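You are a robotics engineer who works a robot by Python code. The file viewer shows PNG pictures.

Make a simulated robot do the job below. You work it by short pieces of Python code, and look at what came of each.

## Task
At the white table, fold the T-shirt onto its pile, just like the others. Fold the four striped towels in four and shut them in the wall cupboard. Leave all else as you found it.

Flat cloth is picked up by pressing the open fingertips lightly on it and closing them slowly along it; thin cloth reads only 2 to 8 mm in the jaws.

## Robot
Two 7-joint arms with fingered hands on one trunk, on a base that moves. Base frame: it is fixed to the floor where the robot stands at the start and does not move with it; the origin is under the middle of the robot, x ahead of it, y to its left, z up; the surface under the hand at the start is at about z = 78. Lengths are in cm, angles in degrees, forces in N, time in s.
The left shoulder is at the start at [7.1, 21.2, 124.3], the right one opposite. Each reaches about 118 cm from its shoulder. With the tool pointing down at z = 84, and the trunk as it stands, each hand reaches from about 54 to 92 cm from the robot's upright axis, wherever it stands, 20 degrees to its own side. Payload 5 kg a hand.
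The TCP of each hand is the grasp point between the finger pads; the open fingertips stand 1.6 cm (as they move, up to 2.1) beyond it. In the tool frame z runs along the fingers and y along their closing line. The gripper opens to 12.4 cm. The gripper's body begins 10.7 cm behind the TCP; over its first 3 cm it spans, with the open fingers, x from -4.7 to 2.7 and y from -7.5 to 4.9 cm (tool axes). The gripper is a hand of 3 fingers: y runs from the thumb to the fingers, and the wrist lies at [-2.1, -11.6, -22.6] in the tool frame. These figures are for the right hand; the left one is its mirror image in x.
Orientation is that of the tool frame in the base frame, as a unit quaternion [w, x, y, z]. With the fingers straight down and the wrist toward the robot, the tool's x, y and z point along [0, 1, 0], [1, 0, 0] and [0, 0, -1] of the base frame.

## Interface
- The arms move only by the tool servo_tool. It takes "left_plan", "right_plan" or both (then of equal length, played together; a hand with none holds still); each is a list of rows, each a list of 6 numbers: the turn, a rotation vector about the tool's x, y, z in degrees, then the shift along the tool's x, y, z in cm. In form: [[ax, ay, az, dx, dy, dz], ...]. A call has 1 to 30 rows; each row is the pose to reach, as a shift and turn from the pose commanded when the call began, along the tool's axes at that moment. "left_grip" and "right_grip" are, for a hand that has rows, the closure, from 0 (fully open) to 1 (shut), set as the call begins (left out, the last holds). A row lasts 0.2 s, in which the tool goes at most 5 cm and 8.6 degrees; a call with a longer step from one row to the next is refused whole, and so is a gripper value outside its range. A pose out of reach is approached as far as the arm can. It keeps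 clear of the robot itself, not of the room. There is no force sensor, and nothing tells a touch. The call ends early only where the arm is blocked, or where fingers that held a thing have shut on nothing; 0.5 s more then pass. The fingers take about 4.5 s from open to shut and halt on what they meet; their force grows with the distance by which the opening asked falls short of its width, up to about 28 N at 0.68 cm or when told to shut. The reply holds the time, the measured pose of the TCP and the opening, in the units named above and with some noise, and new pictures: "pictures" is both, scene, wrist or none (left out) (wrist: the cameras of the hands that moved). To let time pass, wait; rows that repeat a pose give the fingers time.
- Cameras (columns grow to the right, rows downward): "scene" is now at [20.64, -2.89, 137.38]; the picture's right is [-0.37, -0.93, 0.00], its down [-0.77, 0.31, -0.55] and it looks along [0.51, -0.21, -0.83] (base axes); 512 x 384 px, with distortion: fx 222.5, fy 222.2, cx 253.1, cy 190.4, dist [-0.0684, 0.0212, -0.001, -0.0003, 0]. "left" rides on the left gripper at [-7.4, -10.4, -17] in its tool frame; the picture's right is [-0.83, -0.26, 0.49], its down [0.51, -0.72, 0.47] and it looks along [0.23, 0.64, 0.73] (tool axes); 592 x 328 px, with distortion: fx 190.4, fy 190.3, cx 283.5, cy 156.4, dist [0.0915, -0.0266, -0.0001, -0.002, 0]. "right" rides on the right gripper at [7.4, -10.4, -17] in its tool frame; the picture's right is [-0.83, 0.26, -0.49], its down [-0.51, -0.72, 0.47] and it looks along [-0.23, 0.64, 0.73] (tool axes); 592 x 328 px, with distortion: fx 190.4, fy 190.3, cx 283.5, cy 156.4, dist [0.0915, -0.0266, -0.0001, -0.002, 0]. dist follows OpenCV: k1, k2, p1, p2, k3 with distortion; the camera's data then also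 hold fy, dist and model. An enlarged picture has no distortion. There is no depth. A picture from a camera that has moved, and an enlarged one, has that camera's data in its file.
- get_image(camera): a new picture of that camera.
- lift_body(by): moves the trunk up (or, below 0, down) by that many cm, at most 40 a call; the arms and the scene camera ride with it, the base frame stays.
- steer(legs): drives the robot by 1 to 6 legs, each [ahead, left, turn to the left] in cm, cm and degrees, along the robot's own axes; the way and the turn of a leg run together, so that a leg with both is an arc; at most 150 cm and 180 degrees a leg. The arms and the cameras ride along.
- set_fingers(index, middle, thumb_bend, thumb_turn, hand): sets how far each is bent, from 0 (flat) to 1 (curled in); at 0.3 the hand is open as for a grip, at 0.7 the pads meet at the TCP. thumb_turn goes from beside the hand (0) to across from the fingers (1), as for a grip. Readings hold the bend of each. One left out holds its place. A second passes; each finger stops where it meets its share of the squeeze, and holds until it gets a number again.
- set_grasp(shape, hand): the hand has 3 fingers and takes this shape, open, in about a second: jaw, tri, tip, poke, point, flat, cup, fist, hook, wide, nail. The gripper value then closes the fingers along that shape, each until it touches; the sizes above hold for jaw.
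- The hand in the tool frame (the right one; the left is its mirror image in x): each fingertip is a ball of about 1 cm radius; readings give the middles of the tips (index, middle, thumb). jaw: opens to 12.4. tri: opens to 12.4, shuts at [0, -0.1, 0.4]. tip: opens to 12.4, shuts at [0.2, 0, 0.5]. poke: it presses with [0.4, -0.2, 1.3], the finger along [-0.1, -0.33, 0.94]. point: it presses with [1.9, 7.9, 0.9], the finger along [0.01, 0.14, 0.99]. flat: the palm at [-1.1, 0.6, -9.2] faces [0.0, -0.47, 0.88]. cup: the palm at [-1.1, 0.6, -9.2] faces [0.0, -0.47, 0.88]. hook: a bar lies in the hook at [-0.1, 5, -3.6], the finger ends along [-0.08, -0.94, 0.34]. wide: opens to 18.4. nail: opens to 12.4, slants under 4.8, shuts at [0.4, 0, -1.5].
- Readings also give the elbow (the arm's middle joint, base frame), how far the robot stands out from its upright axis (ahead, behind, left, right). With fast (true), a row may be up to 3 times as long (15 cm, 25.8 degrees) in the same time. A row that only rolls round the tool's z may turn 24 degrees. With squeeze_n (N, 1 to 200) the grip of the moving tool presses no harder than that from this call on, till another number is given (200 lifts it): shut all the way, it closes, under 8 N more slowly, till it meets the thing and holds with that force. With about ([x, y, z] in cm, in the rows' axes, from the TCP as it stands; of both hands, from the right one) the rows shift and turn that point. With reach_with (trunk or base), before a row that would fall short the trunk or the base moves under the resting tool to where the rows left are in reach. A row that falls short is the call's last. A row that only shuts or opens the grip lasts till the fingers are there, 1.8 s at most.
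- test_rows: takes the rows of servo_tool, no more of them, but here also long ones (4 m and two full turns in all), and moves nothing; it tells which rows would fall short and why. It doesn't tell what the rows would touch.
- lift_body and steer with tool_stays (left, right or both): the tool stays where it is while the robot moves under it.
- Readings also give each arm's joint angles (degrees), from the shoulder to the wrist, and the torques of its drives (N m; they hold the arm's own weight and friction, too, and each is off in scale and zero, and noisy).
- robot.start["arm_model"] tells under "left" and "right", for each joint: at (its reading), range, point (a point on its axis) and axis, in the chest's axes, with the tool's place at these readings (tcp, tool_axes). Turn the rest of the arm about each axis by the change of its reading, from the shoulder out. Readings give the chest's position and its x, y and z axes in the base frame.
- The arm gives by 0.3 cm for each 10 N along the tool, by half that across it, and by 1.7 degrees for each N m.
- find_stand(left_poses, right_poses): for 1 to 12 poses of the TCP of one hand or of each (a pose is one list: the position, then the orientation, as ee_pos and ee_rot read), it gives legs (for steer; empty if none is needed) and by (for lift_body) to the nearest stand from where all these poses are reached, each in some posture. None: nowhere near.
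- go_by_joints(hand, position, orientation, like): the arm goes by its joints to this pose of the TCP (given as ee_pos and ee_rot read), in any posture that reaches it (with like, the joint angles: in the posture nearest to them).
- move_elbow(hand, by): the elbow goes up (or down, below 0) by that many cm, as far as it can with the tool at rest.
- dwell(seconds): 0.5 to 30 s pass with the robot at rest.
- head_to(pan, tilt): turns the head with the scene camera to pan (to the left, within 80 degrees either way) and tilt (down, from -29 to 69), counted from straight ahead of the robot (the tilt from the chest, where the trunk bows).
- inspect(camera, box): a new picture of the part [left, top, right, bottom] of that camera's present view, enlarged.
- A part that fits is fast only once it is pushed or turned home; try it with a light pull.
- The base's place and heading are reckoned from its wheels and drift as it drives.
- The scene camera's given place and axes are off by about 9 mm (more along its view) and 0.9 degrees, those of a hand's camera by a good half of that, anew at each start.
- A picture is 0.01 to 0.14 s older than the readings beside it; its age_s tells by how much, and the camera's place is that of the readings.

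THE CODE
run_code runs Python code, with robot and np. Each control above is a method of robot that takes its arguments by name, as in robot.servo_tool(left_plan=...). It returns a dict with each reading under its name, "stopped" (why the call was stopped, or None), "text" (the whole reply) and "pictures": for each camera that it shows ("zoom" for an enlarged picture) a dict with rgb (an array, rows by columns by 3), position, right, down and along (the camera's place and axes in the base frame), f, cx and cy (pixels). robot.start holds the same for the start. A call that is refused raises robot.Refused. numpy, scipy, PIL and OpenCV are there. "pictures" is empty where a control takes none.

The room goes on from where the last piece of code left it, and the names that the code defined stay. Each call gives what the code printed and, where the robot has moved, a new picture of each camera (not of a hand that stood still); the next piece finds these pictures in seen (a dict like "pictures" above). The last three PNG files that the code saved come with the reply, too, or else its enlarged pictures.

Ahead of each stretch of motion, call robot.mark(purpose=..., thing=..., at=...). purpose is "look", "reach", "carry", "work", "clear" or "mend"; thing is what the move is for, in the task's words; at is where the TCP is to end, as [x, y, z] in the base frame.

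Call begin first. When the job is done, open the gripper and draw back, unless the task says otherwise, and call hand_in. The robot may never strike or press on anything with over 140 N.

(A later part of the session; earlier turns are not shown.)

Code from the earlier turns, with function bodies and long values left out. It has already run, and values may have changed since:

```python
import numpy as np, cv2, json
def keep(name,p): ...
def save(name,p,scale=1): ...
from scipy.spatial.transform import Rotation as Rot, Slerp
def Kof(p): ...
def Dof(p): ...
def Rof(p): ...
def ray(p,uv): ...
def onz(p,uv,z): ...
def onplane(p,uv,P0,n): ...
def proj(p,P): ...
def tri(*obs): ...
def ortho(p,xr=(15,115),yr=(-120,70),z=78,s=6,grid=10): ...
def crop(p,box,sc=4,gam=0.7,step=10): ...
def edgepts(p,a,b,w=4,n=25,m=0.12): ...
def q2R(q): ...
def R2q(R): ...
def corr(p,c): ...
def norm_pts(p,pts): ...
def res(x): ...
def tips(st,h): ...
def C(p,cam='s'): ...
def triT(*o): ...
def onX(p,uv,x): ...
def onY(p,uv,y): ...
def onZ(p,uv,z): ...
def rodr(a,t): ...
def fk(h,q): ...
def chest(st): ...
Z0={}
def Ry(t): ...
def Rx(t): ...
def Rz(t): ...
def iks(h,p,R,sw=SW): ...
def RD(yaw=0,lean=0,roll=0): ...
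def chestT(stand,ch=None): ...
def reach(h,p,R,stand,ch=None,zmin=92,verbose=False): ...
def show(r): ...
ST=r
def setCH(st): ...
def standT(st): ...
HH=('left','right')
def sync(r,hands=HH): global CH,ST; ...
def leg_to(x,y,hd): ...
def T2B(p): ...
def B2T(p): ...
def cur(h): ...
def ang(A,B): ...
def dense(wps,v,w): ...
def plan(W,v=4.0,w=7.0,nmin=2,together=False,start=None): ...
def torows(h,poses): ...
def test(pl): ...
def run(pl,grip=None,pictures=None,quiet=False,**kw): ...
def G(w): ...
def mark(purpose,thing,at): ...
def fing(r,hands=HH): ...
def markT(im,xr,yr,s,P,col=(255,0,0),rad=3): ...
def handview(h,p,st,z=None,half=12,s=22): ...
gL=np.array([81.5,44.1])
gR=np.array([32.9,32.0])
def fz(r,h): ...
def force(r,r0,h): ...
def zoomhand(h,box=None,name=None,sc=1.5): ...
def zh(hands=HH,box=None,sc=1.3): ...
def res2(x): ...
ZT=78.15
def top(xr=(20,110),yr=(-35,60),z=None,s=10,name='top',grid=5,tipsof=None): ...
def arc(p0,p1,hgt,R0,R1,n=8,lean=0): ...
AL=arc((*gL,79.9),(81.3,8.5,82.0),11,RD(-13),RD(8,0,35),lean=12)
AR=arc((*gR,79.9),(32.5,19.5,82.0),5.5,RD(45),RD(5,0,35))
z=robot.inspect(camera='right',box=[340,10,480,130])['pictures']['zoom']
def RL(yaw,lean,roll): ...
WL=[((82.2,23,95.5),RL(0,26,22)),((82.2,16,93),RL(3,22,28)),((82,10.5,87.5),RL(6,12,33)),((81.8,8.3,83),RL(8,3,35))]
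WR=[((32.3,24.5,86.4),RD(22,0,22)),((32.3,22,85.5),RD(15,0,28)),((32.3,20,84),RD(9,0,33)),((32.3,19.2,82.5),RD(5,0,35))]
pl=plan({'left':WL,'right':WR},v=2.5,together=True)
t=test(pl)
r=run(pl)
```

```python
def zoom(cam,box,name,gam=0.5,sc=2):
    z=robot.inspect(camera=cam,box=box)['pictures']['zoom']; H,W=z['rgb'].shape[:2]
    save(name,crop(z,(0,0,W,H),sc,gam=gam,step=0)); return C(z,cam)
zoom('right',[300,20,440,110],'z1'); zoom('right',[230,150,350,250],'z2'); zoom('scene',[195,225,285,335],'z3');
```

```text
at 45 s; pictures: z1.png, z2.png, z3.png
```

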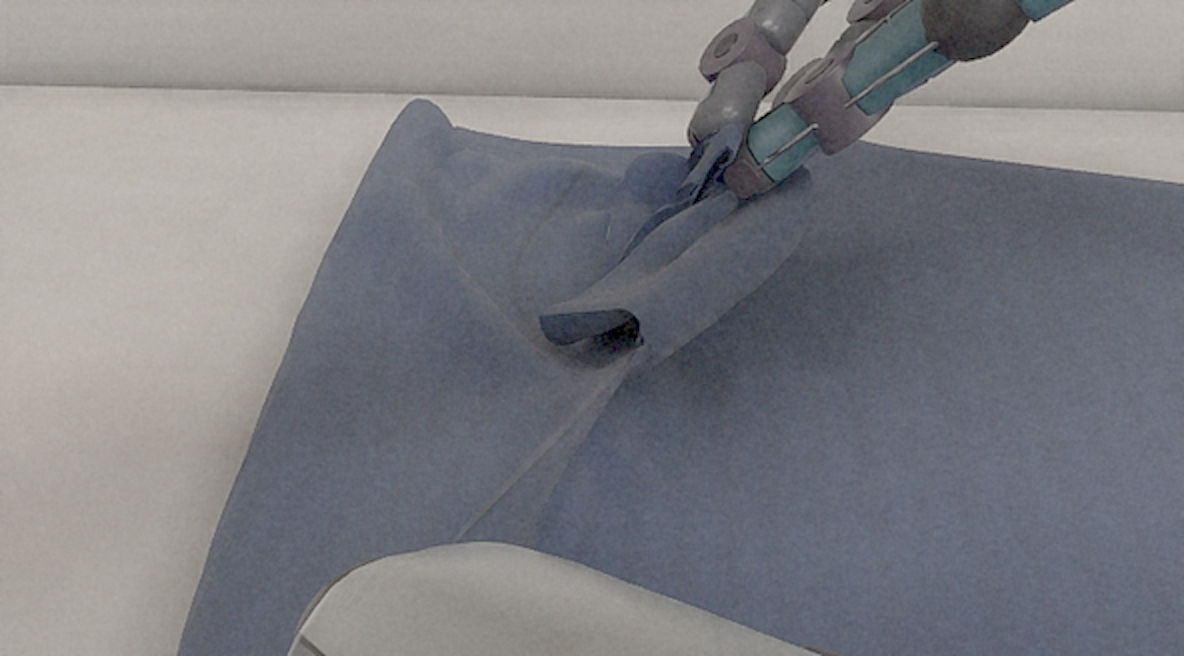

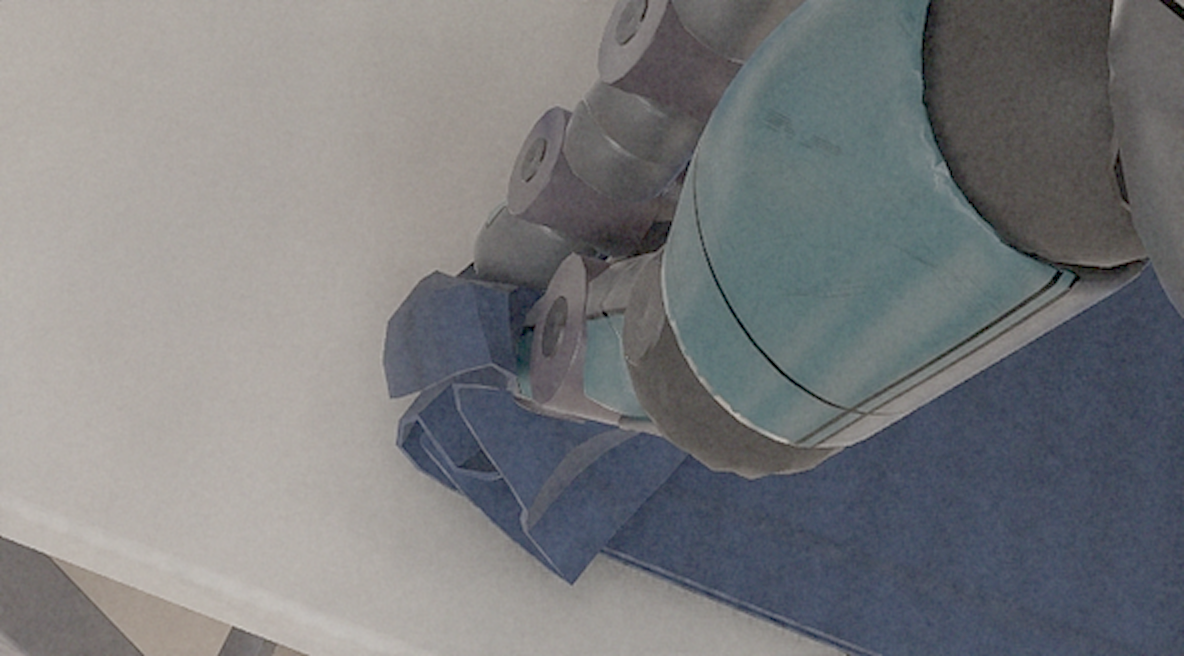

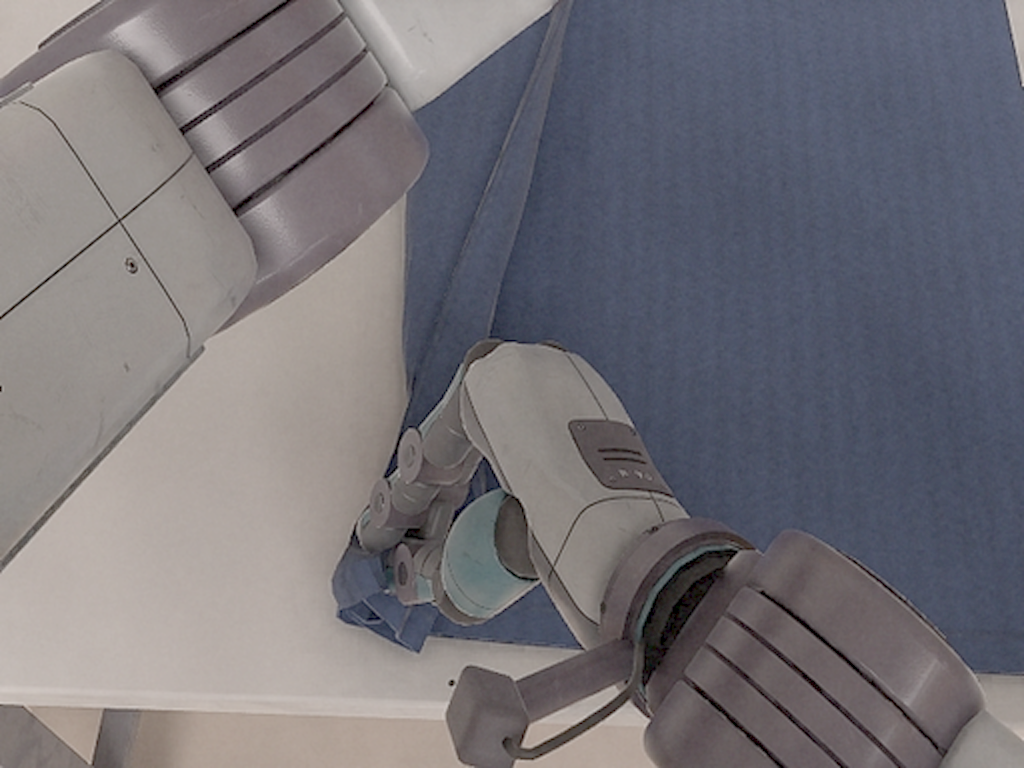

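```python
WL=[((82,11,88),RL(6,12,33)),((82.2,17,93.5),RL(3,22,28)),((82.2,26,95.5),RL(0,26,18)),((82,35,92.5),RL(-5,20,10)),((81.7,41.5,86.5),RL(-10,10,4)),((81.6,44.4,81.5),RL(-13,2,0)),((81.6,44.6,79.75),RD(-13))]
WR=[((32.3,20,84.2),RD(9,0,33)),((32.3,22.5,86),RD(15,0,28)),((32.3,26,86.6),RD(24,0,20)),((32.4,29,85.3),RD(33,0,12)),((32.5,31.2,83),RD(41,0,5)),((32.6,32.3,80.8),RD(45)),((32.6,32.4,79.8),RD(45))]
pl=plan({'left':WL,'right':WR},v=3,together=True); t=test(pl); assert 'every row' in t['text']
mark('mend','T-shirt',WL[-1][0])
r=run(pl,quiet=True)
def hold(n,hands=HH): return {h:[cur(h)]*n for h in hands}
r=run(hold(8),grip={'left':G(4.2),'right':G(4.2)}); fing(r); zh(); top();
```

```text
18 rows; every row is in reach
left fingertips at the last pose, as now bent (base frame): [[91.3, 18.1, 79.1], [92.0, 20.6, 79.2], [90.4, 19.7, 79.3]]
right fingertips at the last pose, as now bent (base frame): [[40.2, 22.5, 79.4], [41.7, 20.6, 79.3], [39.7, 20.7, 79.4]]
t=54.3 stopped=None base=[3.15, 11.04, -16.9] chest=[2.22, 11.38, 137.66] bow=8.3 travel=[-55.7, 0.6]
 left: T[81.55 44.48 79.75] w=2.13 elbowT[ 29.  62. 111.] q=[52.5, 40.6, -54.3, 69.1, 51.4, -43.8, 11.4] tq=[34.13, 17.4, 13.68, 11.12, -0.01, 0.76, 0.18]
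 right: T[32.6  32.41 79.92] w=2.37 elbowT[ 15. -19.  93.] q=[24.6, 15.4, -71.3, 117.7, 2.1, -75.4, 31.8] tq=[13.4, -6.74, 7.07, 15.34, 0.11, 0.27, -0.04]
 left err=[-0.05 -0.12  0.  ] w=2.13 bend=[0.61, 0.63, 0.65, 1.0] tipz=[79.39 79.27 79.39] tool=[[-0.76, 2.34, 0.36], [1.59, 2.03, 0.48], [0.01, -1.64, 0.36]]
 right err=[0.   0.01 0.12] w=2.37 bend=[0.6, 0.62, 0.65, 1.0] tipz=[79.4  79.42 79.68] tool=[[0.81, 2.47, 0.53], [-1.52, 2.29, 0.5], [-0.04, -1.72, 0.24]]
at 54 s; pictures: scene, right, left, zh.png, top.png
```

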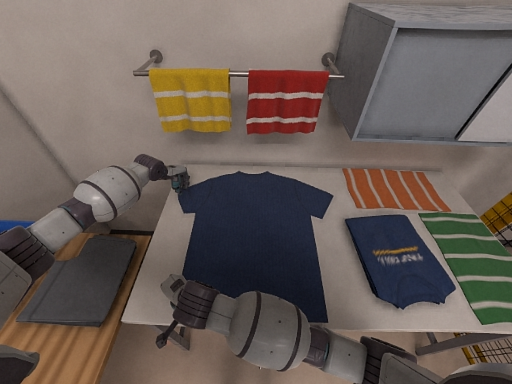

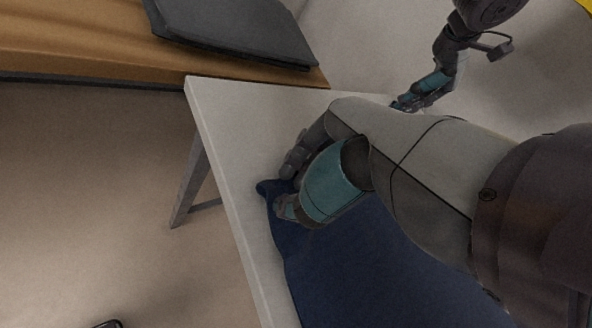

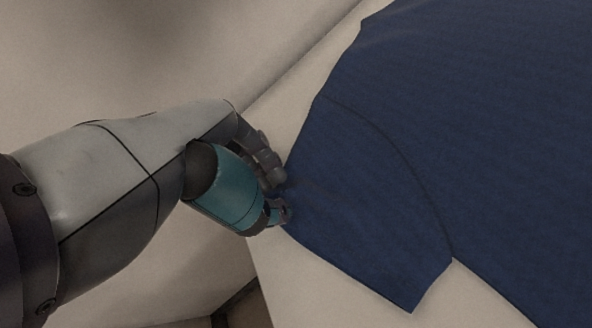

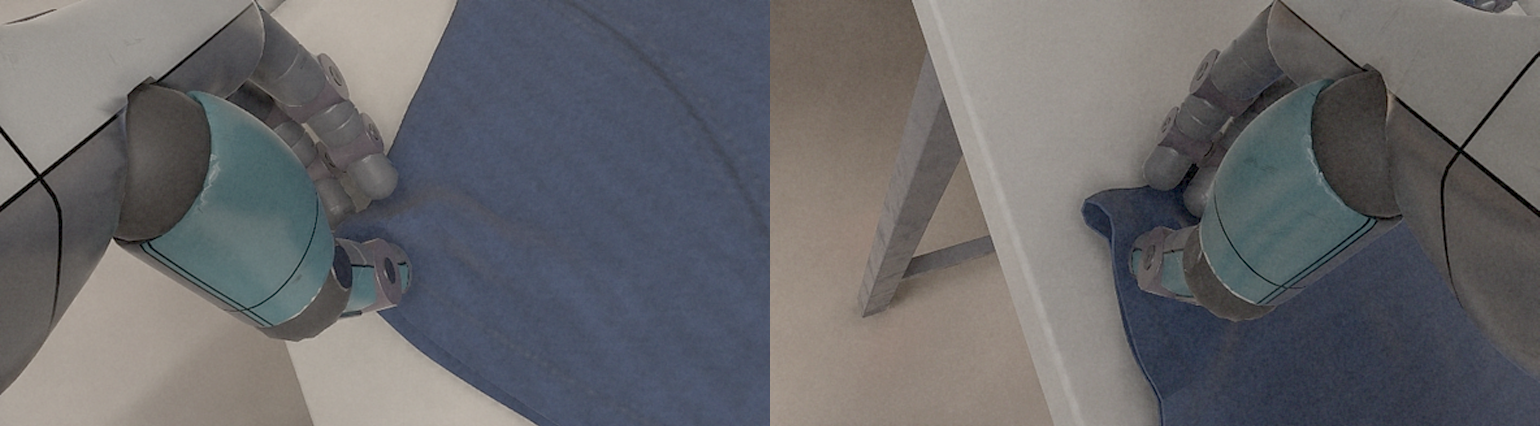

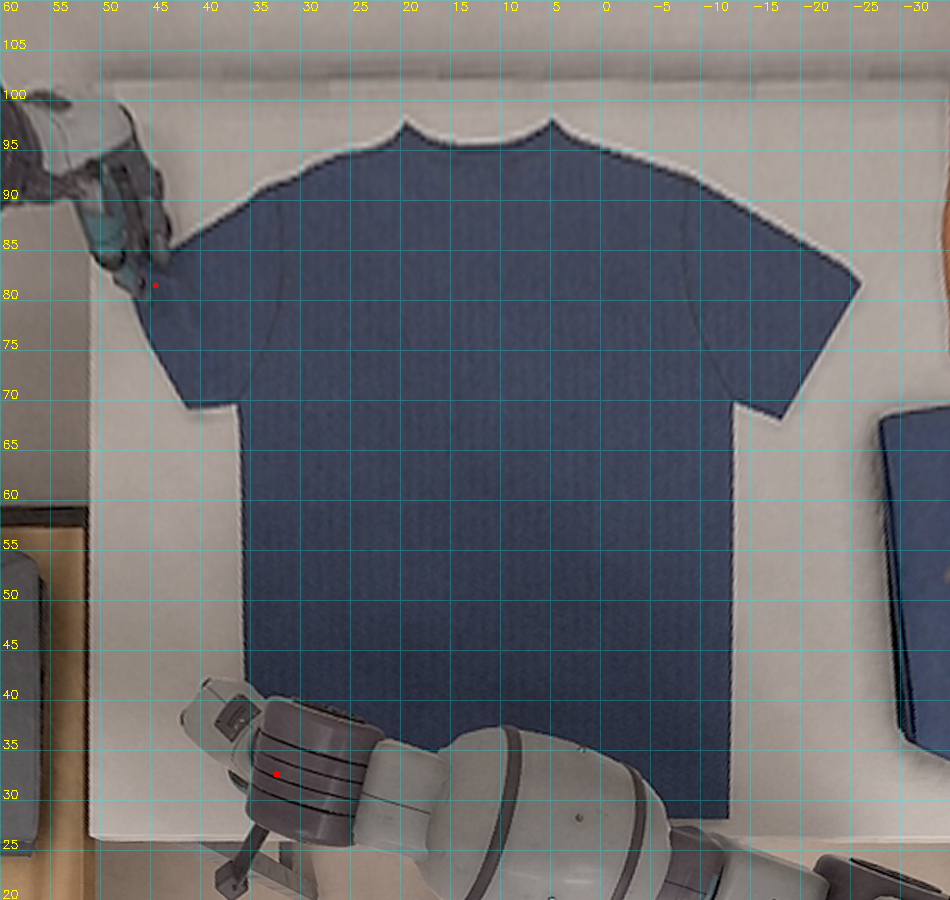

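```python
def chk(h,wps,stand=None):
    for p,R in wps: print(' ',h,np.round(p,1),*reach(h,p,R,stand or standT(ST),zmin=86))
L_=[((82,46,80),RD(-100,0,0)),((82,46,80),RD(-100,0,18)),((81,38,92),RD(-95,-10,30)),((81,26,99),RD(-90,-20,35)),((81,14,92),RD(-85,-30,30)),((81,7,82),RD(-77,-35,22))]
R_=[((31.5,33,80),RD(135)),((31.5,30,85),RD(115,5)),((31.5,25.5,87),RD(90,15)),((31.5,21,85),RD(65,25)),((31.5,19,81.5),RD(45,35))]
chk('left',L_);chk('right',R_)
test({'left':L_[1:],'right':R_})
```

```text
left [82 46 80] -99 None None
  left [82 46 80] 35.0 [  58.   26.  -27.   37.   78.  -79. -119.] [ 36.  52. 111.]
  left [81 38 92] 67.0 [ 71.  47. -74.  77.  94. -48. -87.] [ 33.  65. 122.]
  left [81 26 99] 55.0 [ 71.  38. -68.  89.  63. -59. -60.] [ 37.  60. 120.]
  left [81 14 92] 45.0 [ 82.  22. -91.  77.  59. -60. -39.] [ 45.  47. 125.]
  left [81  7 82] 27.0 [ 75.   4. -89.  51.  57. -64. -36.] [ 45.  33. 119.]
  right [31.5 33.  80. ] 37.0 [ 59.  14. -91. 101.  79. -63. -55.] [ 37. -18. 107.]
  right [31.5 30.  85. ] 31.0 [ 46.  22. -75. 113.  67. -65. -38.] [ 29. -24. 102.]
  right [31.5 25.5 87. ] 19.0 [ 25.  29. -57. 125.  52. -59. -27.] [ 15. -30.  96.]
  right [31.5 21.  85. ] 14.0 [ -8.  21. -32. 130.  39. -49. -34.] [ -9. -25.  93.]
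  right [31.5 19.  81.5] 18.0 [-22.  18. -29. 126.  29. -22. -31.] [-20. -23.  96.]
5 rows; every row is in reach
left fingertips at the last pose, as now bent (base frame): [[78.9, -18.2, 80.0], [81.2, -18.4, 80.9], [79.8, -15.1, 82.7]]
right fingertips at the last pose, as now bent (base frame): [[37.3, 10.9, 82.6], [38.3, 8.8, 82.4], [34.6, 8.6, 80.3]]
at 54 s; pictures: scene
```

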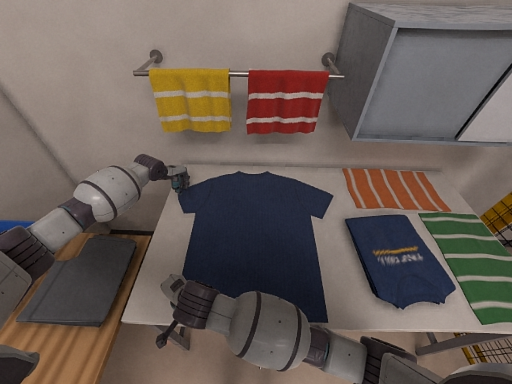

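```python
WL=[((81.6,44.6,81.8),RD(-17)),((81.8,46,83),RD(-55,0,10)),((81.8,46,82),RD(-92,-2,18))]
WR=[((32.6,32.4,82),RD(49)),((32,33,83),RD(90)),((31.5,33.3,82),RD(135))]
pl=plan({'left':WL,'right':WR},v=3,w=7.5,together=True); t=test(pl); assert 'every row' in t['text']
mark('reach','T-shirt',(81.8,46,79.8))
r=run(pl,grip={'left':G(3.2),'right':G(3.2)}); fing(r)
def hv(hands=HH,z=None,half=10,s=26,name='hv'):
    ims=[]
    for h in hands:
        p=robot.get_image(camera=h)['pictures'][h]; c=B2T(ST[h+'_ee_pos'])
        uv=proj(C(p,h),T2B([[c[0]+a,c[1]+b,z or ZT] for a in(-half,0,half) for b in (-half,0,half)])); uv=uv[uv[:,0]>-999]
        box=[int(max(0,uv[:,0].min())),int(max(0,uv[:,1].min())),int(min(592,uv[:,0].max())),int(min(328,uv[:,1].max()))]
        ims.append(handview(h,robot.inspect(camera=h,box=box)['pictures']['zoom'],ST,z,half,s))
    save(name,np.hstack(ims))
hv(z=78.35); top();
```

```text
14 rows; every row is in reach
left fingertips at the last pose, as now bent (base frame): [[90.2, 18.5, 81.3], [92.5, 18.1, 81.9], [92.2, 22.1, 81.8]]
right fingertips at the last pose, as now bent (base frame): [[37.9, 24.7, 81.5], [40.0, 25.6, 81.5], [40.6, 21.3, 81.7]]
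t=58.2 stopped=None base=[3.15, 11.04, -16.9] chest=[2.24, 11.38, 137.67] bow=8.3 travel=[-55.7, 0.6]
 left: T[81.78 46.01 82.03] w=3.21 elbowT[ 34.  58. 114.] q=[59.6, 36.0, -51.1, 49.6, 96.2, -65.3, -104.1] tq=[39.55, 13.7, 12.27, 11.26, 1.27, 0.08, 0.29]
 right: T[31.53 33.3  82.01] w=3.12 elbowT[ 35. -17. 105.] q=[54.7, 13.3, -85.2, 102.1, 76.6, -69.0, -54.1] tq=[26.44, -6.78, 14.66, 11.7, 1.43, 0.26, -0.02]
 left err=[-0.02  0.01  0.03] w=3.21 bend=[0.6, 0.6, 0.6, 1.0] tipz=[81.21 81.93 81.85] tool=[[-0.93, 2.47, 0.47], [1.55, 2.58, 0.52], [-0.02, -2.63, 0.28]]
 right err=[ 0.03 -0.    0.01] w=3.12 bend=[0.6, 0.6, 0.6, 1.0] tipz=[81.48 81.51 81.58] tool=[[0.81, 2.47, 0.53], [-1.57, 2.46, 0.51], [-0.06, -2.67, 0.43]]
at 58 s; pictures: scene, right, left, hv.png, top.png
```

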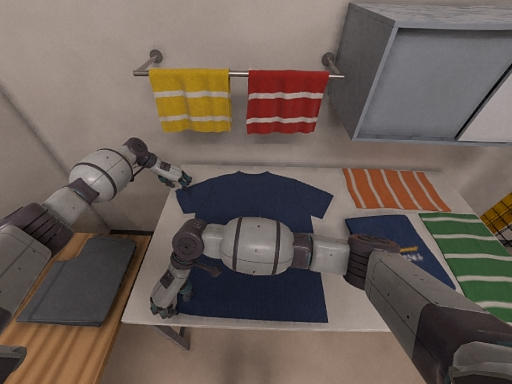

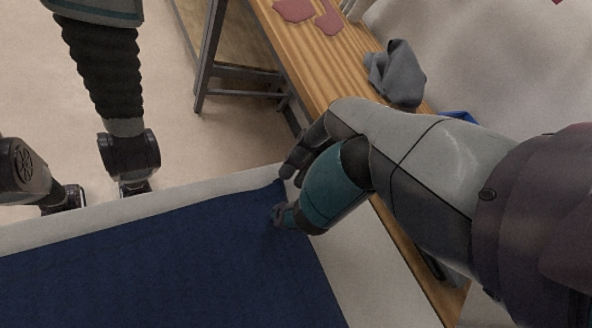

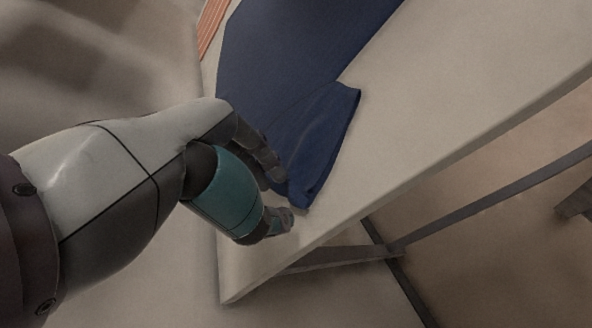

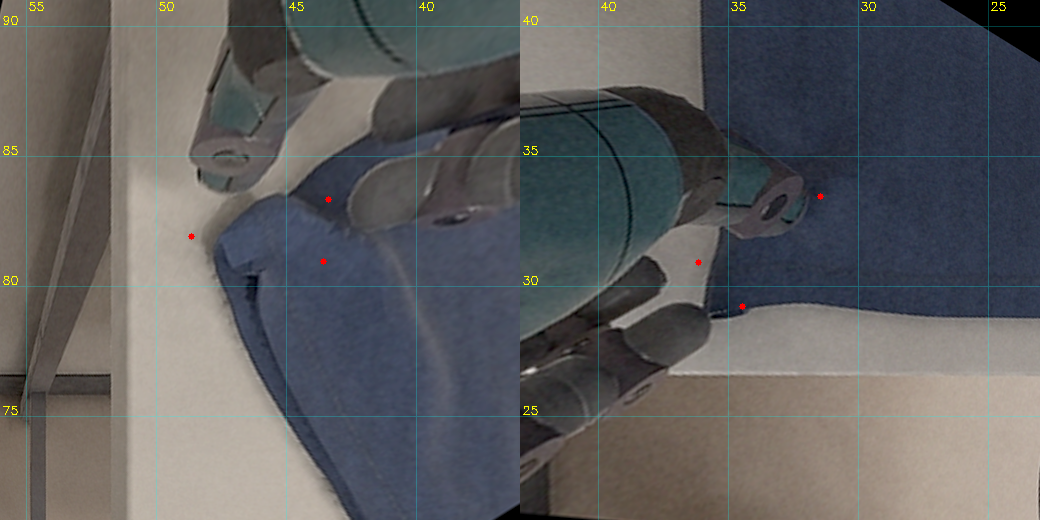

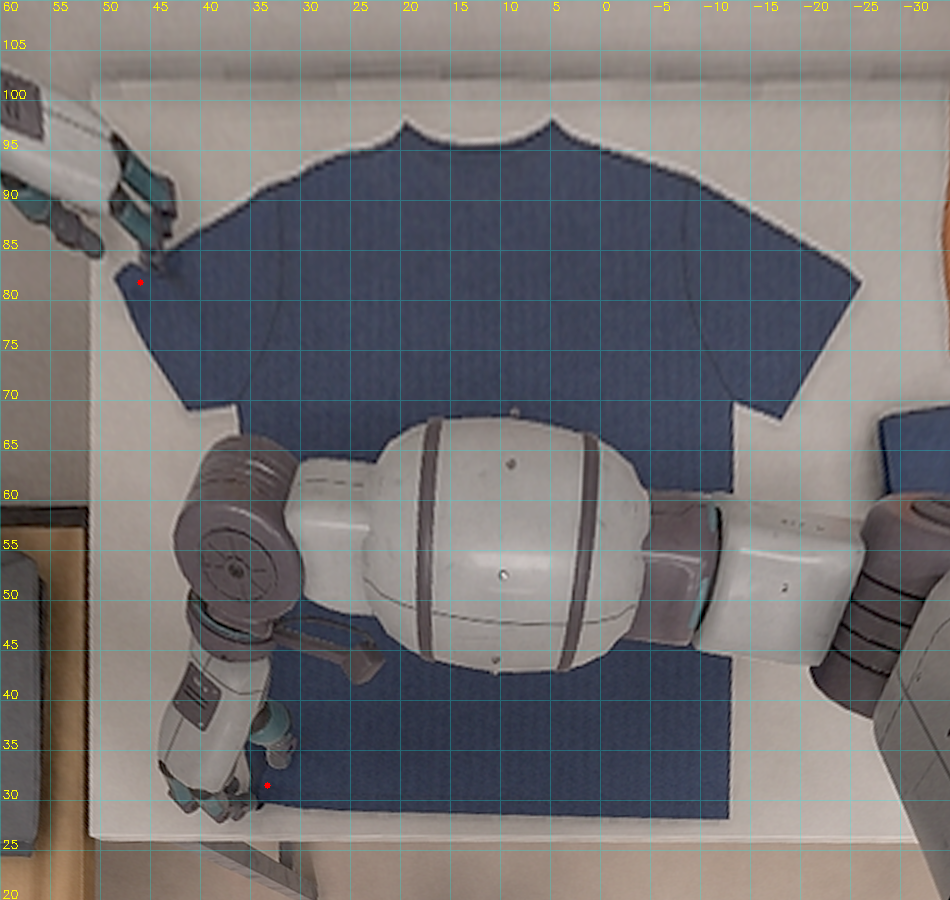

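```python
ZTOUCH=79.1   # commanded height of the fingertip centres for a light press on the table
def tcpz(h,R,zt=None,use=(0,1,2)):
    tp=np.array(ST[h+'_fingertips'])@R.T
    f=min(tp[i,2] for i in use if i<2); print('  tip heights',tp[:,2])
    return (zt or ZTOUCH)-0.5*(f+tp[2,2])
def closeplan(shift,n=6,extra=2,dz=0.0):
    pl={}
    for h,sv in shift.items():
        p,R=cur(h); y=R[:,1].copy(); y[2]=0; y/=np.linalg.norm(y)
        pl[h]=[(p+(y*sv+np.array([0,0,dz]))*min(1,(i+1)/n),R) for i in range(n+extra)]
    return pl
RLg=RD(-92,5,18); RRg=RD(135,1)
zl=tcpz('left',RLg); zr=tcpz('right',RRg,79.15)
r=run(plan({'left':[((81.7,45.3,zl),RLg)],'right':[((31.6,33.1,zr),RRg)]},v=1.2,nmin=3),quiet=True); fing(r)
r=run(closeplan({'left':1.6,'right':-1.6}),grip={'left':1,'right':1}); fing(r); zh()
```

```text
tip heights [-0.52  0.21 -0.5 ]
  tip heights [-0.49 -0.47 -0.48]
 left err=[-0.1   0.    0.33] w=3.18 bend=[0.6, 0.6, 0.6, 1.0] tipz=[79.42 80.14 79.51] tool=[[-0.93, 2.47, 0.47], [1.55, 2.58, 0.52], [0.24, -2.75, 0.29]]
 right err=[-0.07  0.02  0.41] w=3.24 bend=[0.61, 0.6, 0.6, 1.0] tipz=[79.58 79.56 79.58] tool=[[0.76, 2.52, 0.49], [-1.57, 2.46, 0.51], [-0.06, -2.67, 0.43]]
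t=61.8 stopped=None base=[3.15, 11.04, -16.9] chest=[2.08, 11.36, 137.68] bow=8.2 travel=[-55.7, 0.6]
 left: T[81.63 43.69 79.98] w=0.0 elbowT[ 34.  56. 113.] q=[58.6, 33.1, -49.2, 43.6, 102.9, -66.0, -110.3] tq=[32.97, 13.69, 7.82, 9.41, 0.29, -0.39, 0.28]
 right: T[32.65 32.03 80.1 ] w=0.0 elbowT[ 35. -18. 104.] q=[53.8, 14.7, -84.8, 100.1, 78.1, -68.0, -58.2] tq=[23.83, -2.75, 10.83, 7.92, -0.24, -0.47, -0.18]
 left err=[-0.02 -0.01  0.37] w=0.0 bend=[0.7, 0.72, 0.7, 1.0] tipz=[79.24 80.19 79.57] tool=[[-0.81, 0.7, 0.58], [1.42, 0.0, 0.25], [0.14, -0.9, 0.39]]
 right err=[-0.08  0.07  0.47] w=0.0 bend=[0.7, 0.7, 0.7, 1.0] tipz=[79.67 79.58 79.61] tool=[[0.69, 0.59, 0.44], [-1.53, 0.55, 0.54], [-0.03, -1.3, 0.47]]
at 62 s; pictures: scene, right, left, zh.png
```

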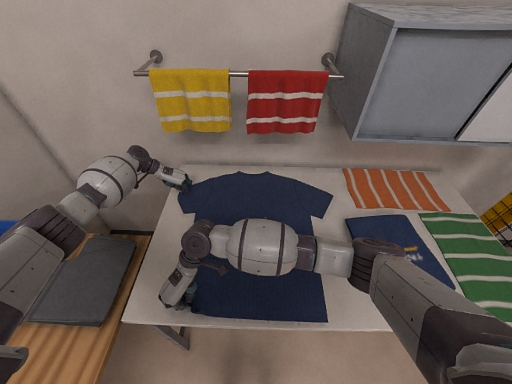

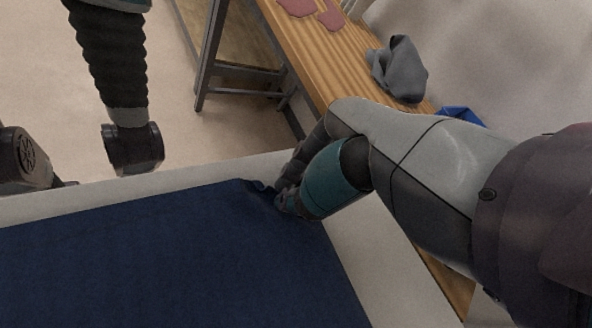

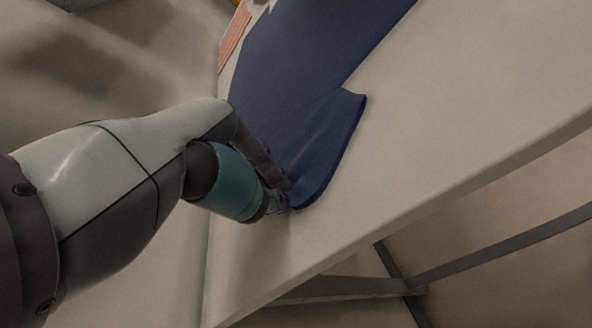

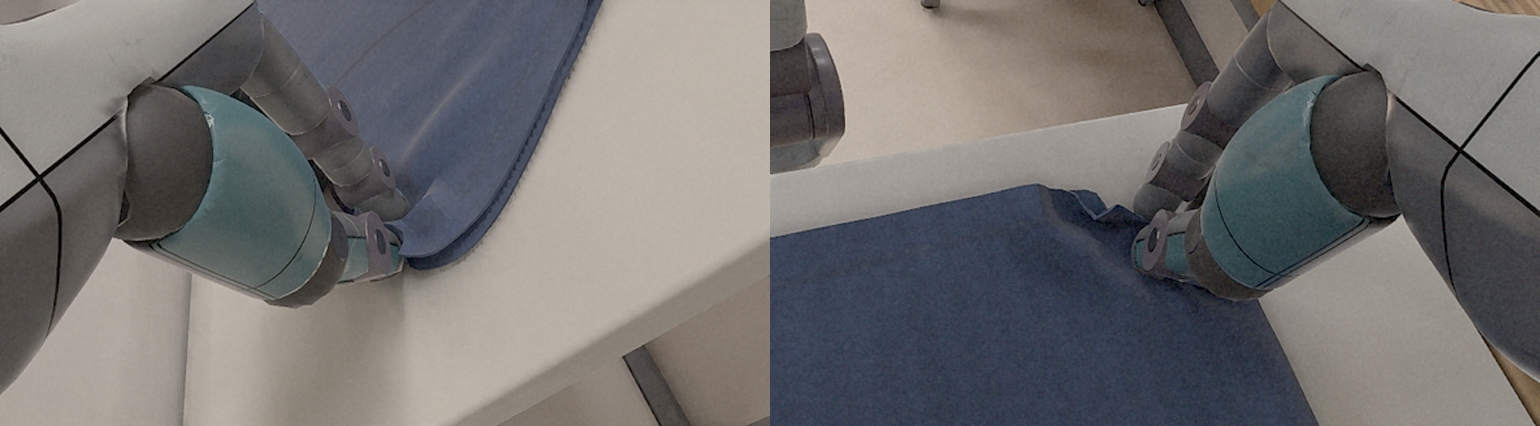

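```python
WL=[((81.7,42.3,84),RD(-92,2,20)),((81.7,37,91),RD(-92,-8,27)),((81.8,27,96),RD(-90,-20,33)),((81.8,17,91.5),RD(-86,-30,30)),((81.7,12,85.5),RD(-82,-36,24)),((81.6,10.3,82),RD(-80,-38,20))]
WR=[((32.3,31.6,81.8),RD(130,3)),((32,29.6,84),RD(113,10)),((31.9,26,85.6),RD(92,20)),((31.9,23,84.8),RD(70,29)),((32,21.5,83),RD(56,35)),((32,21,81.6),RD(50,38))]
pl=plan({'left':WL,'right':WR},v=3,together=True); t=test(pl); assert 'every row' in t['text']
mark('work','T-shirt',WL[-1][0])
r=run(pl); fing(r); zh(box=[150,80,420,320]); top();
```

```text
17 rows; every row is in reach
left fingertips at the last pose, as now bent (base frame): [[80.5, -13.6, 80.9], [82.5, -13.9, 82.1], [81.5, -12.8, 82.3]]
right fingertips at the last pose, as now bent (base frame): [[37.0, 12.0, 81.5], [38.2, 10.0, 81.6], [36.1, 10.5, 80.5]]
t=66.7 stopped=None base=[3.15, 11.04, -16.9] chest=[2.23, 11.36, 137.68] bow=8.3 travel=[-55.7, 0.6]
 left: T[81.57 10.26 81.96] w=0.0 elbowT[ 43.  33. 115.] q=[68.9, 4.4, -73.2, 49.9, 46.0, -71.6, -45.5] tq=[43.74, -2.99, 11.76, 12.35, -0.26, 0.3, 0.23]
 right: T[32.02 21.04 81.65] w=0.0 elbowT[-11. -30.  96.] q=[-11.2, 28.6, -41.0, 123.5, 14.4, -15.1, -7.5] tq=[-0.63, 3.07, 3.26, 18.06, 0.54, 1.32, -0.05]
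 left err=[-0.03 -0.04 -0.04] w=0.0 bend=[0.68, 0.71, 0.7, 1.0] tipz=[80.75 81.96 82.07] tool=[[-0.87, 0.84, 0.62], [1.52, 0.1, 0.47], [0.18, -0.59, 0.41]]
 right err=[0.02 0.04 0.05] w=0.0 bend=[0.7, 0.72, 0.7, 1.0] tipz=[81.67 81.52 80.6 ] tool=[[0.65, 0.76, 0.57], [-1.46, 0.16, 0.29], [-0.09, -1.24, 0.36]]
at 67 s; pictures: scene, right, left, zh.png, top.png
```

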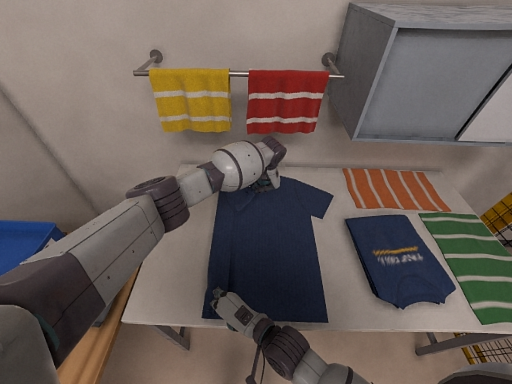

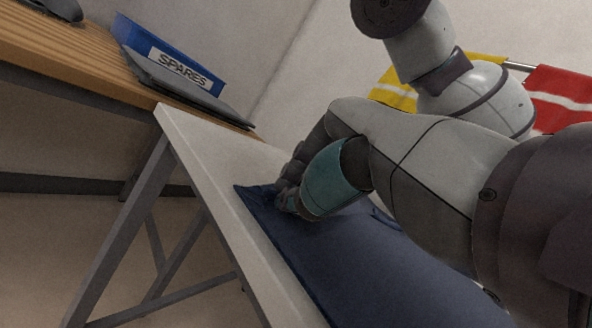

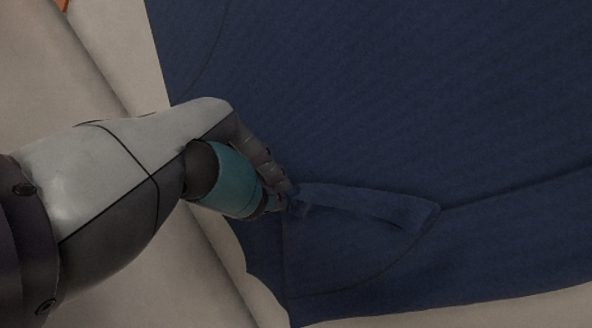

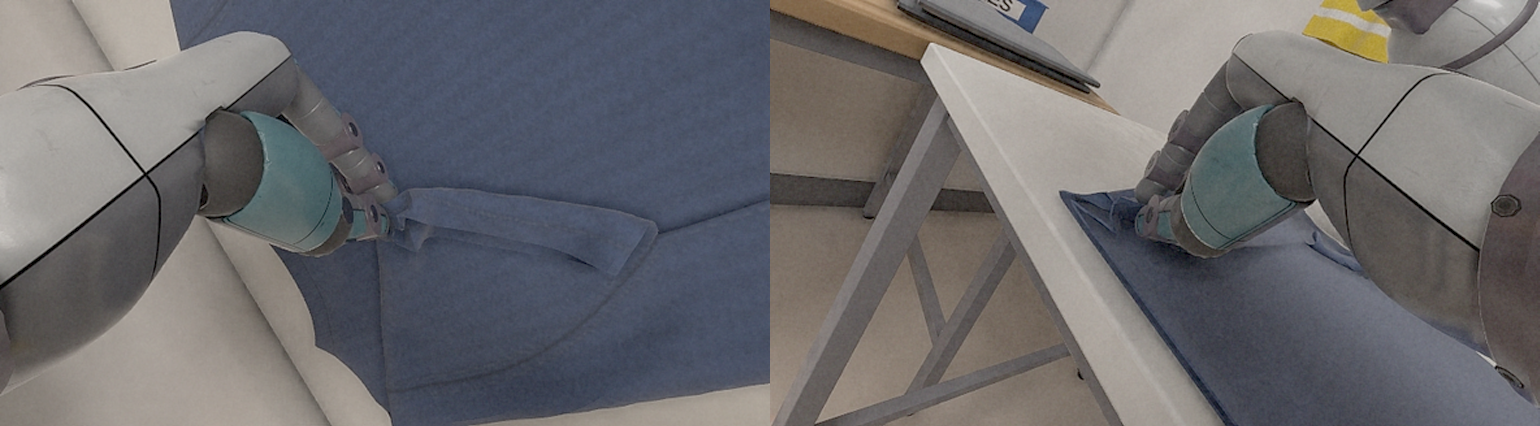

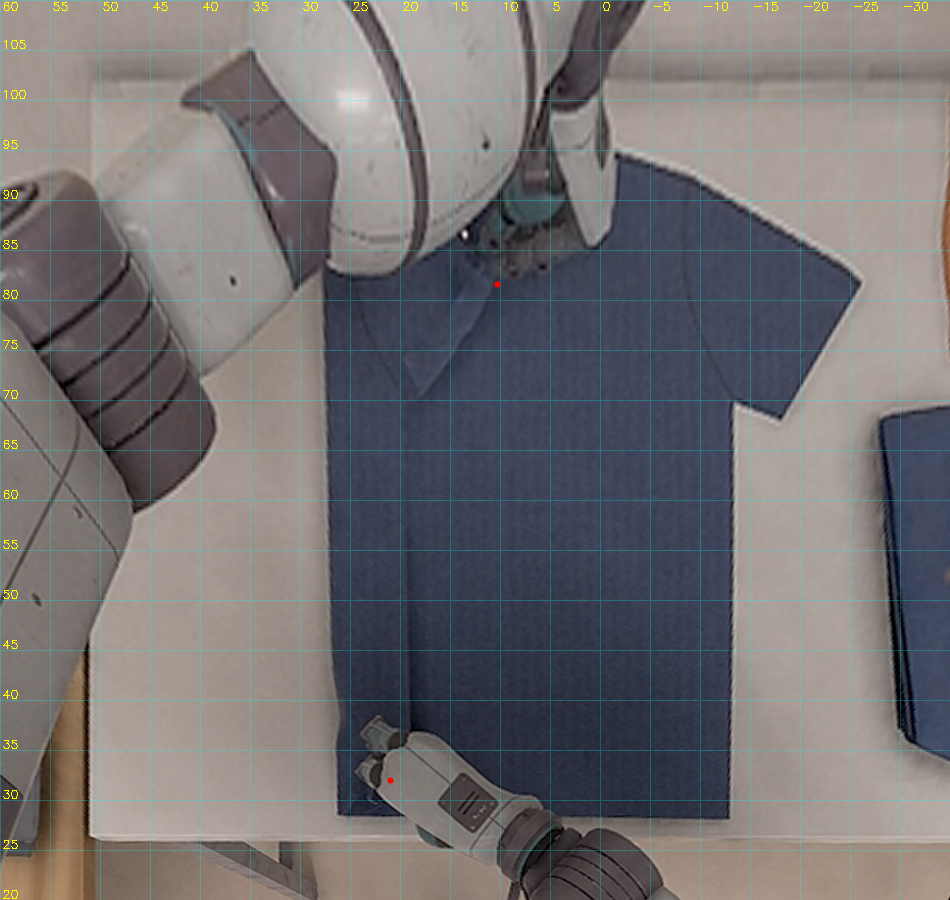

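```python
pl=plan({'left':[((81.6,6.7,81.6),RD(-80,-38,20))],'right':[((32,19.2,81.4),RD(50,38))]},v=1.5,together=True)
r=run(pl); fing(r)
save('ol',ortho(C(r['pictures']['left'],'l') if r['pictures'] else C(robot.get_image(camera='left')['pictures']['left'],'l'),(45,105),(-15,40),78.6,14,5)); top();
```

```text
t=68.7 stopped=None base=[3.15, 11.04, -16.9] chest=[2.24, 11.36, 137.68] bow=8.3 travel=[-55.7, 0.6]
 left: T[81.68  6.69 81.65] w=0.0 elbowT[ 43.  29. 116.] q=[70.0, 0.0, -74.7, 44.7, 46.7, -70.2, -45.1] tq=[43.73, -5.0, 11.84, 11.12, -0.1, 0.27, 0.15]
 right: T[32.03 19.26 81.51] w=0.0 elbowT[-11. -32.  97.] q=[-11.3, 31.0, -40.4, 123.8, 15.5, -13.7, -6.9] tq=[-0.21, 4.87, 3.43, 17.85, 0.65, 1.42, 0.0]
 left err=[ 0.08 -0.01  0.05] w=0.0 bend=[0.68, 0.71, 0.7, 1.0] tipz=[80.44 81.65 81.76] tool=[[-0.87, 0.84, 0.62], [1.52, 0.1, 0.47], [0.18, -0.59, 0.41]]
 right err=[0.03 0.06 0.11] w=0.0 bend=[0.7, 0.72, 0.7, 1.0] tipz=[81.53 81.38 80.46] tool=[[0.65, 0.76, 0.57], [-1.46, 0.16, 0.29], [-0.09, -1.24, 0.36]]
at 69 s; pictures: scene, right, left, ol.png, top.png
```

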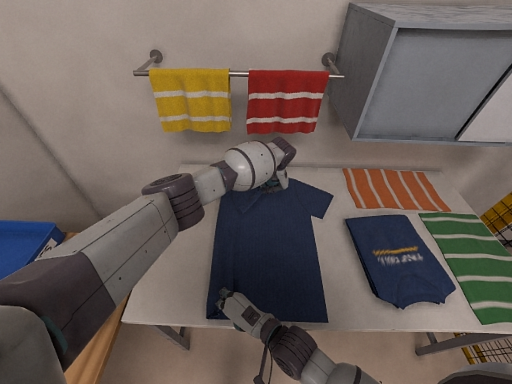

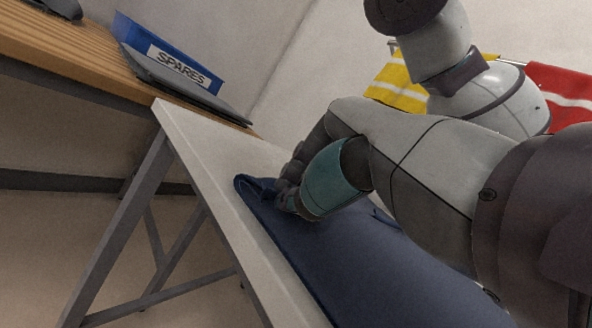

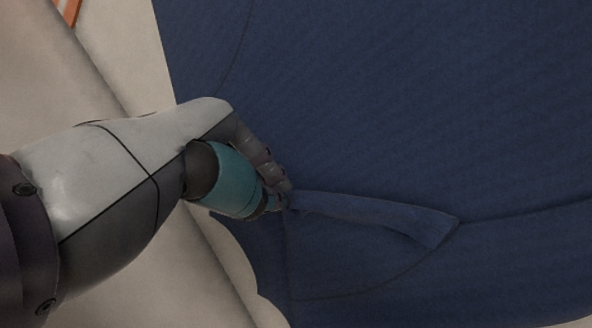

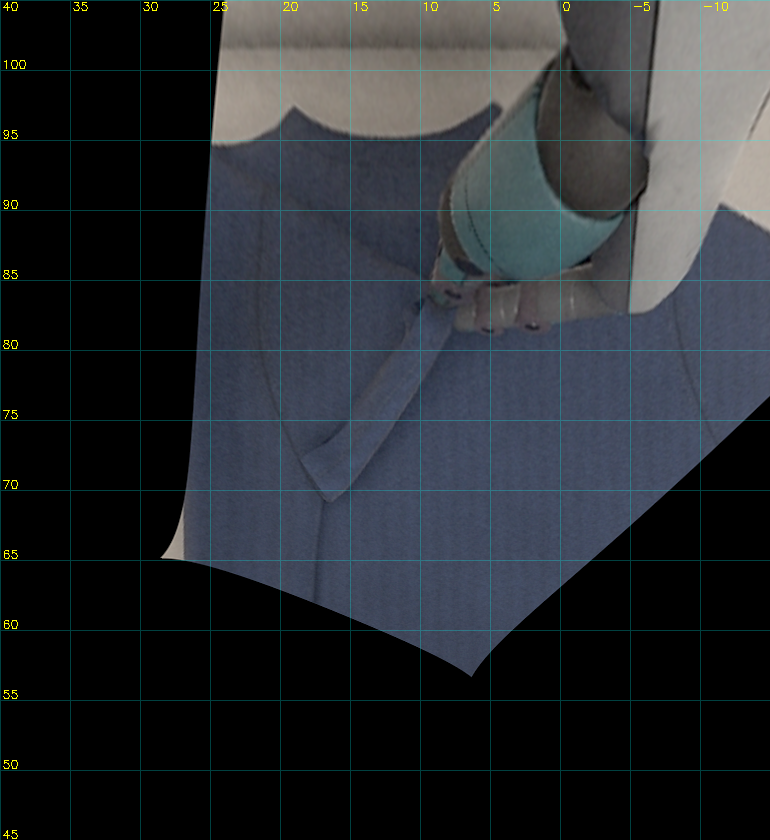

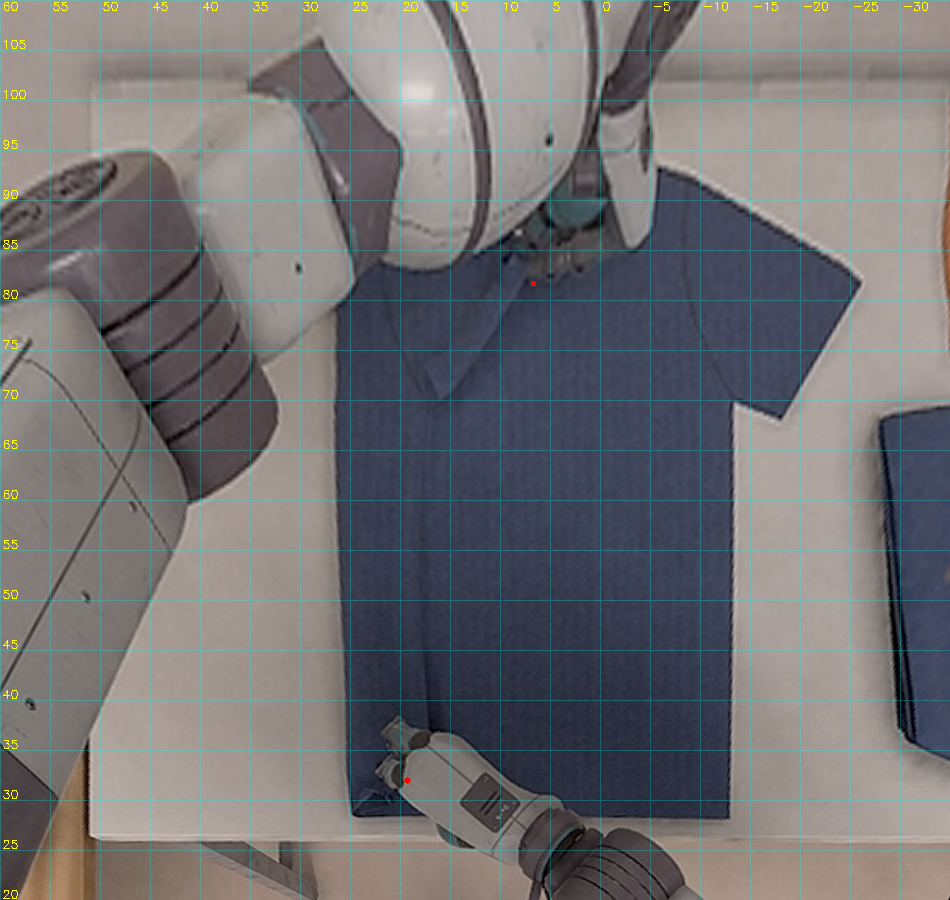

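```python
r=run(plan({'left':[((81.6,5.7,81.7),RD(-80,-38,20))],'right':[((32,19.3,81.6),RD(50,38))]},v=1.5,together=True),quiet=True)
mark('clear','T-shirt',(79,3,88))
pl=hold(7)
pl2=plan({'left':[((81,4,84),RD(-80,-35,20)),((76,5,89),RD(-85,-20,20))],'right':[((31.5,17.5,84),RD(50,35)),((34,10,88),RD(55,25))]},v=3,together=True)
r=run({h:pl[h]+pl2[h] for h in HH},grip={'left':G(3.2),'right':G(3.2)}); fing(r)
BOX={'cupboard':((68.3,-88,116.5),(105,-17.5,148)),'railtowels':((82,-16,109),(90,52,132)),'wall':((103.5,-200,0),(200,200,300)),'table':((26,-91,74),(103,51.5,78))}
def dbox(P,b):
    lo,hi=np.array(b[0]),np.array(b[1]); d=np.maximum(np.maximum(lo-P,P-hi),0); out=np.linalg.norm(d,axis=1)
    ins=np.minimum(P-lo,hi-P).min(1); return np.where(out>0,out,-ins)
def body(h,p,R,E,a6=None,w=3.0):
    sg=1 if h=='right' else -1; p=np.array(p,float)
    loc=[((7.4,-10.4,-17),2.2),((-0.8,1.5,-12),3.4),((-1,-3.5,-12),3.8),((-1.5,-5,-16),4),((-2,-8.3,-18.2),4),((-0.4,w/2+3,-6),2.5),((0,-w/2-2.5,-5),1.8)]
    P=[p+R@(np.array(a)*[sg,1,1]) for a,_ in loc]; rad=[b for _,b in loc]
    W=p+R@Z0[h]['wt']; u=(E-W)/np.linalg.norm(E-W); a7=R@np.array([0,0.6,0.8]); a6=np.cross(u,a7); a6/=np.linalg.norm(a6)+1e-9
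    for s in (-2.8,0,2.8): P.append(W+a6*s); rad.append(5.0)
    for s,r_ in ((7,5),(14,7.5),(18,8.3),(23,7.5),(31,5.5),(37,6),(44,8)): P.append(W+u*s); rad.append(r_)
    return np.array(P),np.array(rad)
def elbow_at(h,p,R,sw,stand=None):
    c,Rc=chestT(stand or standT(ST)); o=iks(h,Rc.T@(np.array(p,float)-c),Rc.T@R,np.radians(np.atleast_1d(sw).astype(float)))
    return None if o is None else (c+o[1]@Rc.T,o[2],o[0])
def clear(h,poses,sws=(30,60,90),stand=None,boxes=None):
    out={}
    for i,(p,R) in enumerate(poses):
        e=elbow_at(h,p,R,sws,stand)
        if e is None: print('  out of reach',i,p); continue
        for sw,E in zip(sws,e[0]):
            P,rad=body(h,p,R,E)
            for n_,b in (boxes or BOX).items():
                d=dbox(P,b)-rad; k=d.argmin()
                if d[k]<out.get((n_,sw),(99,))[0]: out[n_,sw]=(round(float(d[k]),1),i,int(k))
    print(h,{k:v for k,v in out.items() if v[0]<6})
top();
```

```text
t=73.1 stopped=None base=[3.14, 11.04, -16.9] chest=[2.22, 11.35, 137.67] bow=8.3 travel=[-55.7, 0.6]
 left: T[76.02  4.87 88.98] w=3.27 elbowT[ 41.  42. 113.] q=[65.1, 14.8, -67.0, 75.6, 51.4, -69.2, -40.9] tq=[42.13, -1.83, 15.47, 13.52, 0.13, 0.54, 0.09]
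 right: T[34.05 10.02 88.03] w=3.24 elbowT[ -3. -42. 102.] q=[-2.8, 45.7, -36.8, 136.0, 28.5, -33.2, -1.8] tq=[4.53, 12.33, 8.75, 16.21, 0.44, 1.3, 0.01]
 left err=[ 0.02 -0.13 -0.02] w=3.27 bend=[0.6, 0.6, 0.59, 1.0] tipz=[87.39 88.12 89.62] tool=[[-0.86, 2.64, 0.47], [1.54, 2.59, 0.55], [0.06, -2.64, 0.3]]
 right err=[0.05 0.02 0.03] w=3.24 bend=[0.6, 0.6, 0.6, 1.0] tipz=[88.7  88.7  86.53] tool=[[0.82, 2.54, 0.46], [-1.5, 2.55, 0.46], [0.01, -2.7, 0.38]]
at 73 s; pictures: scene, right, left, top.png
```

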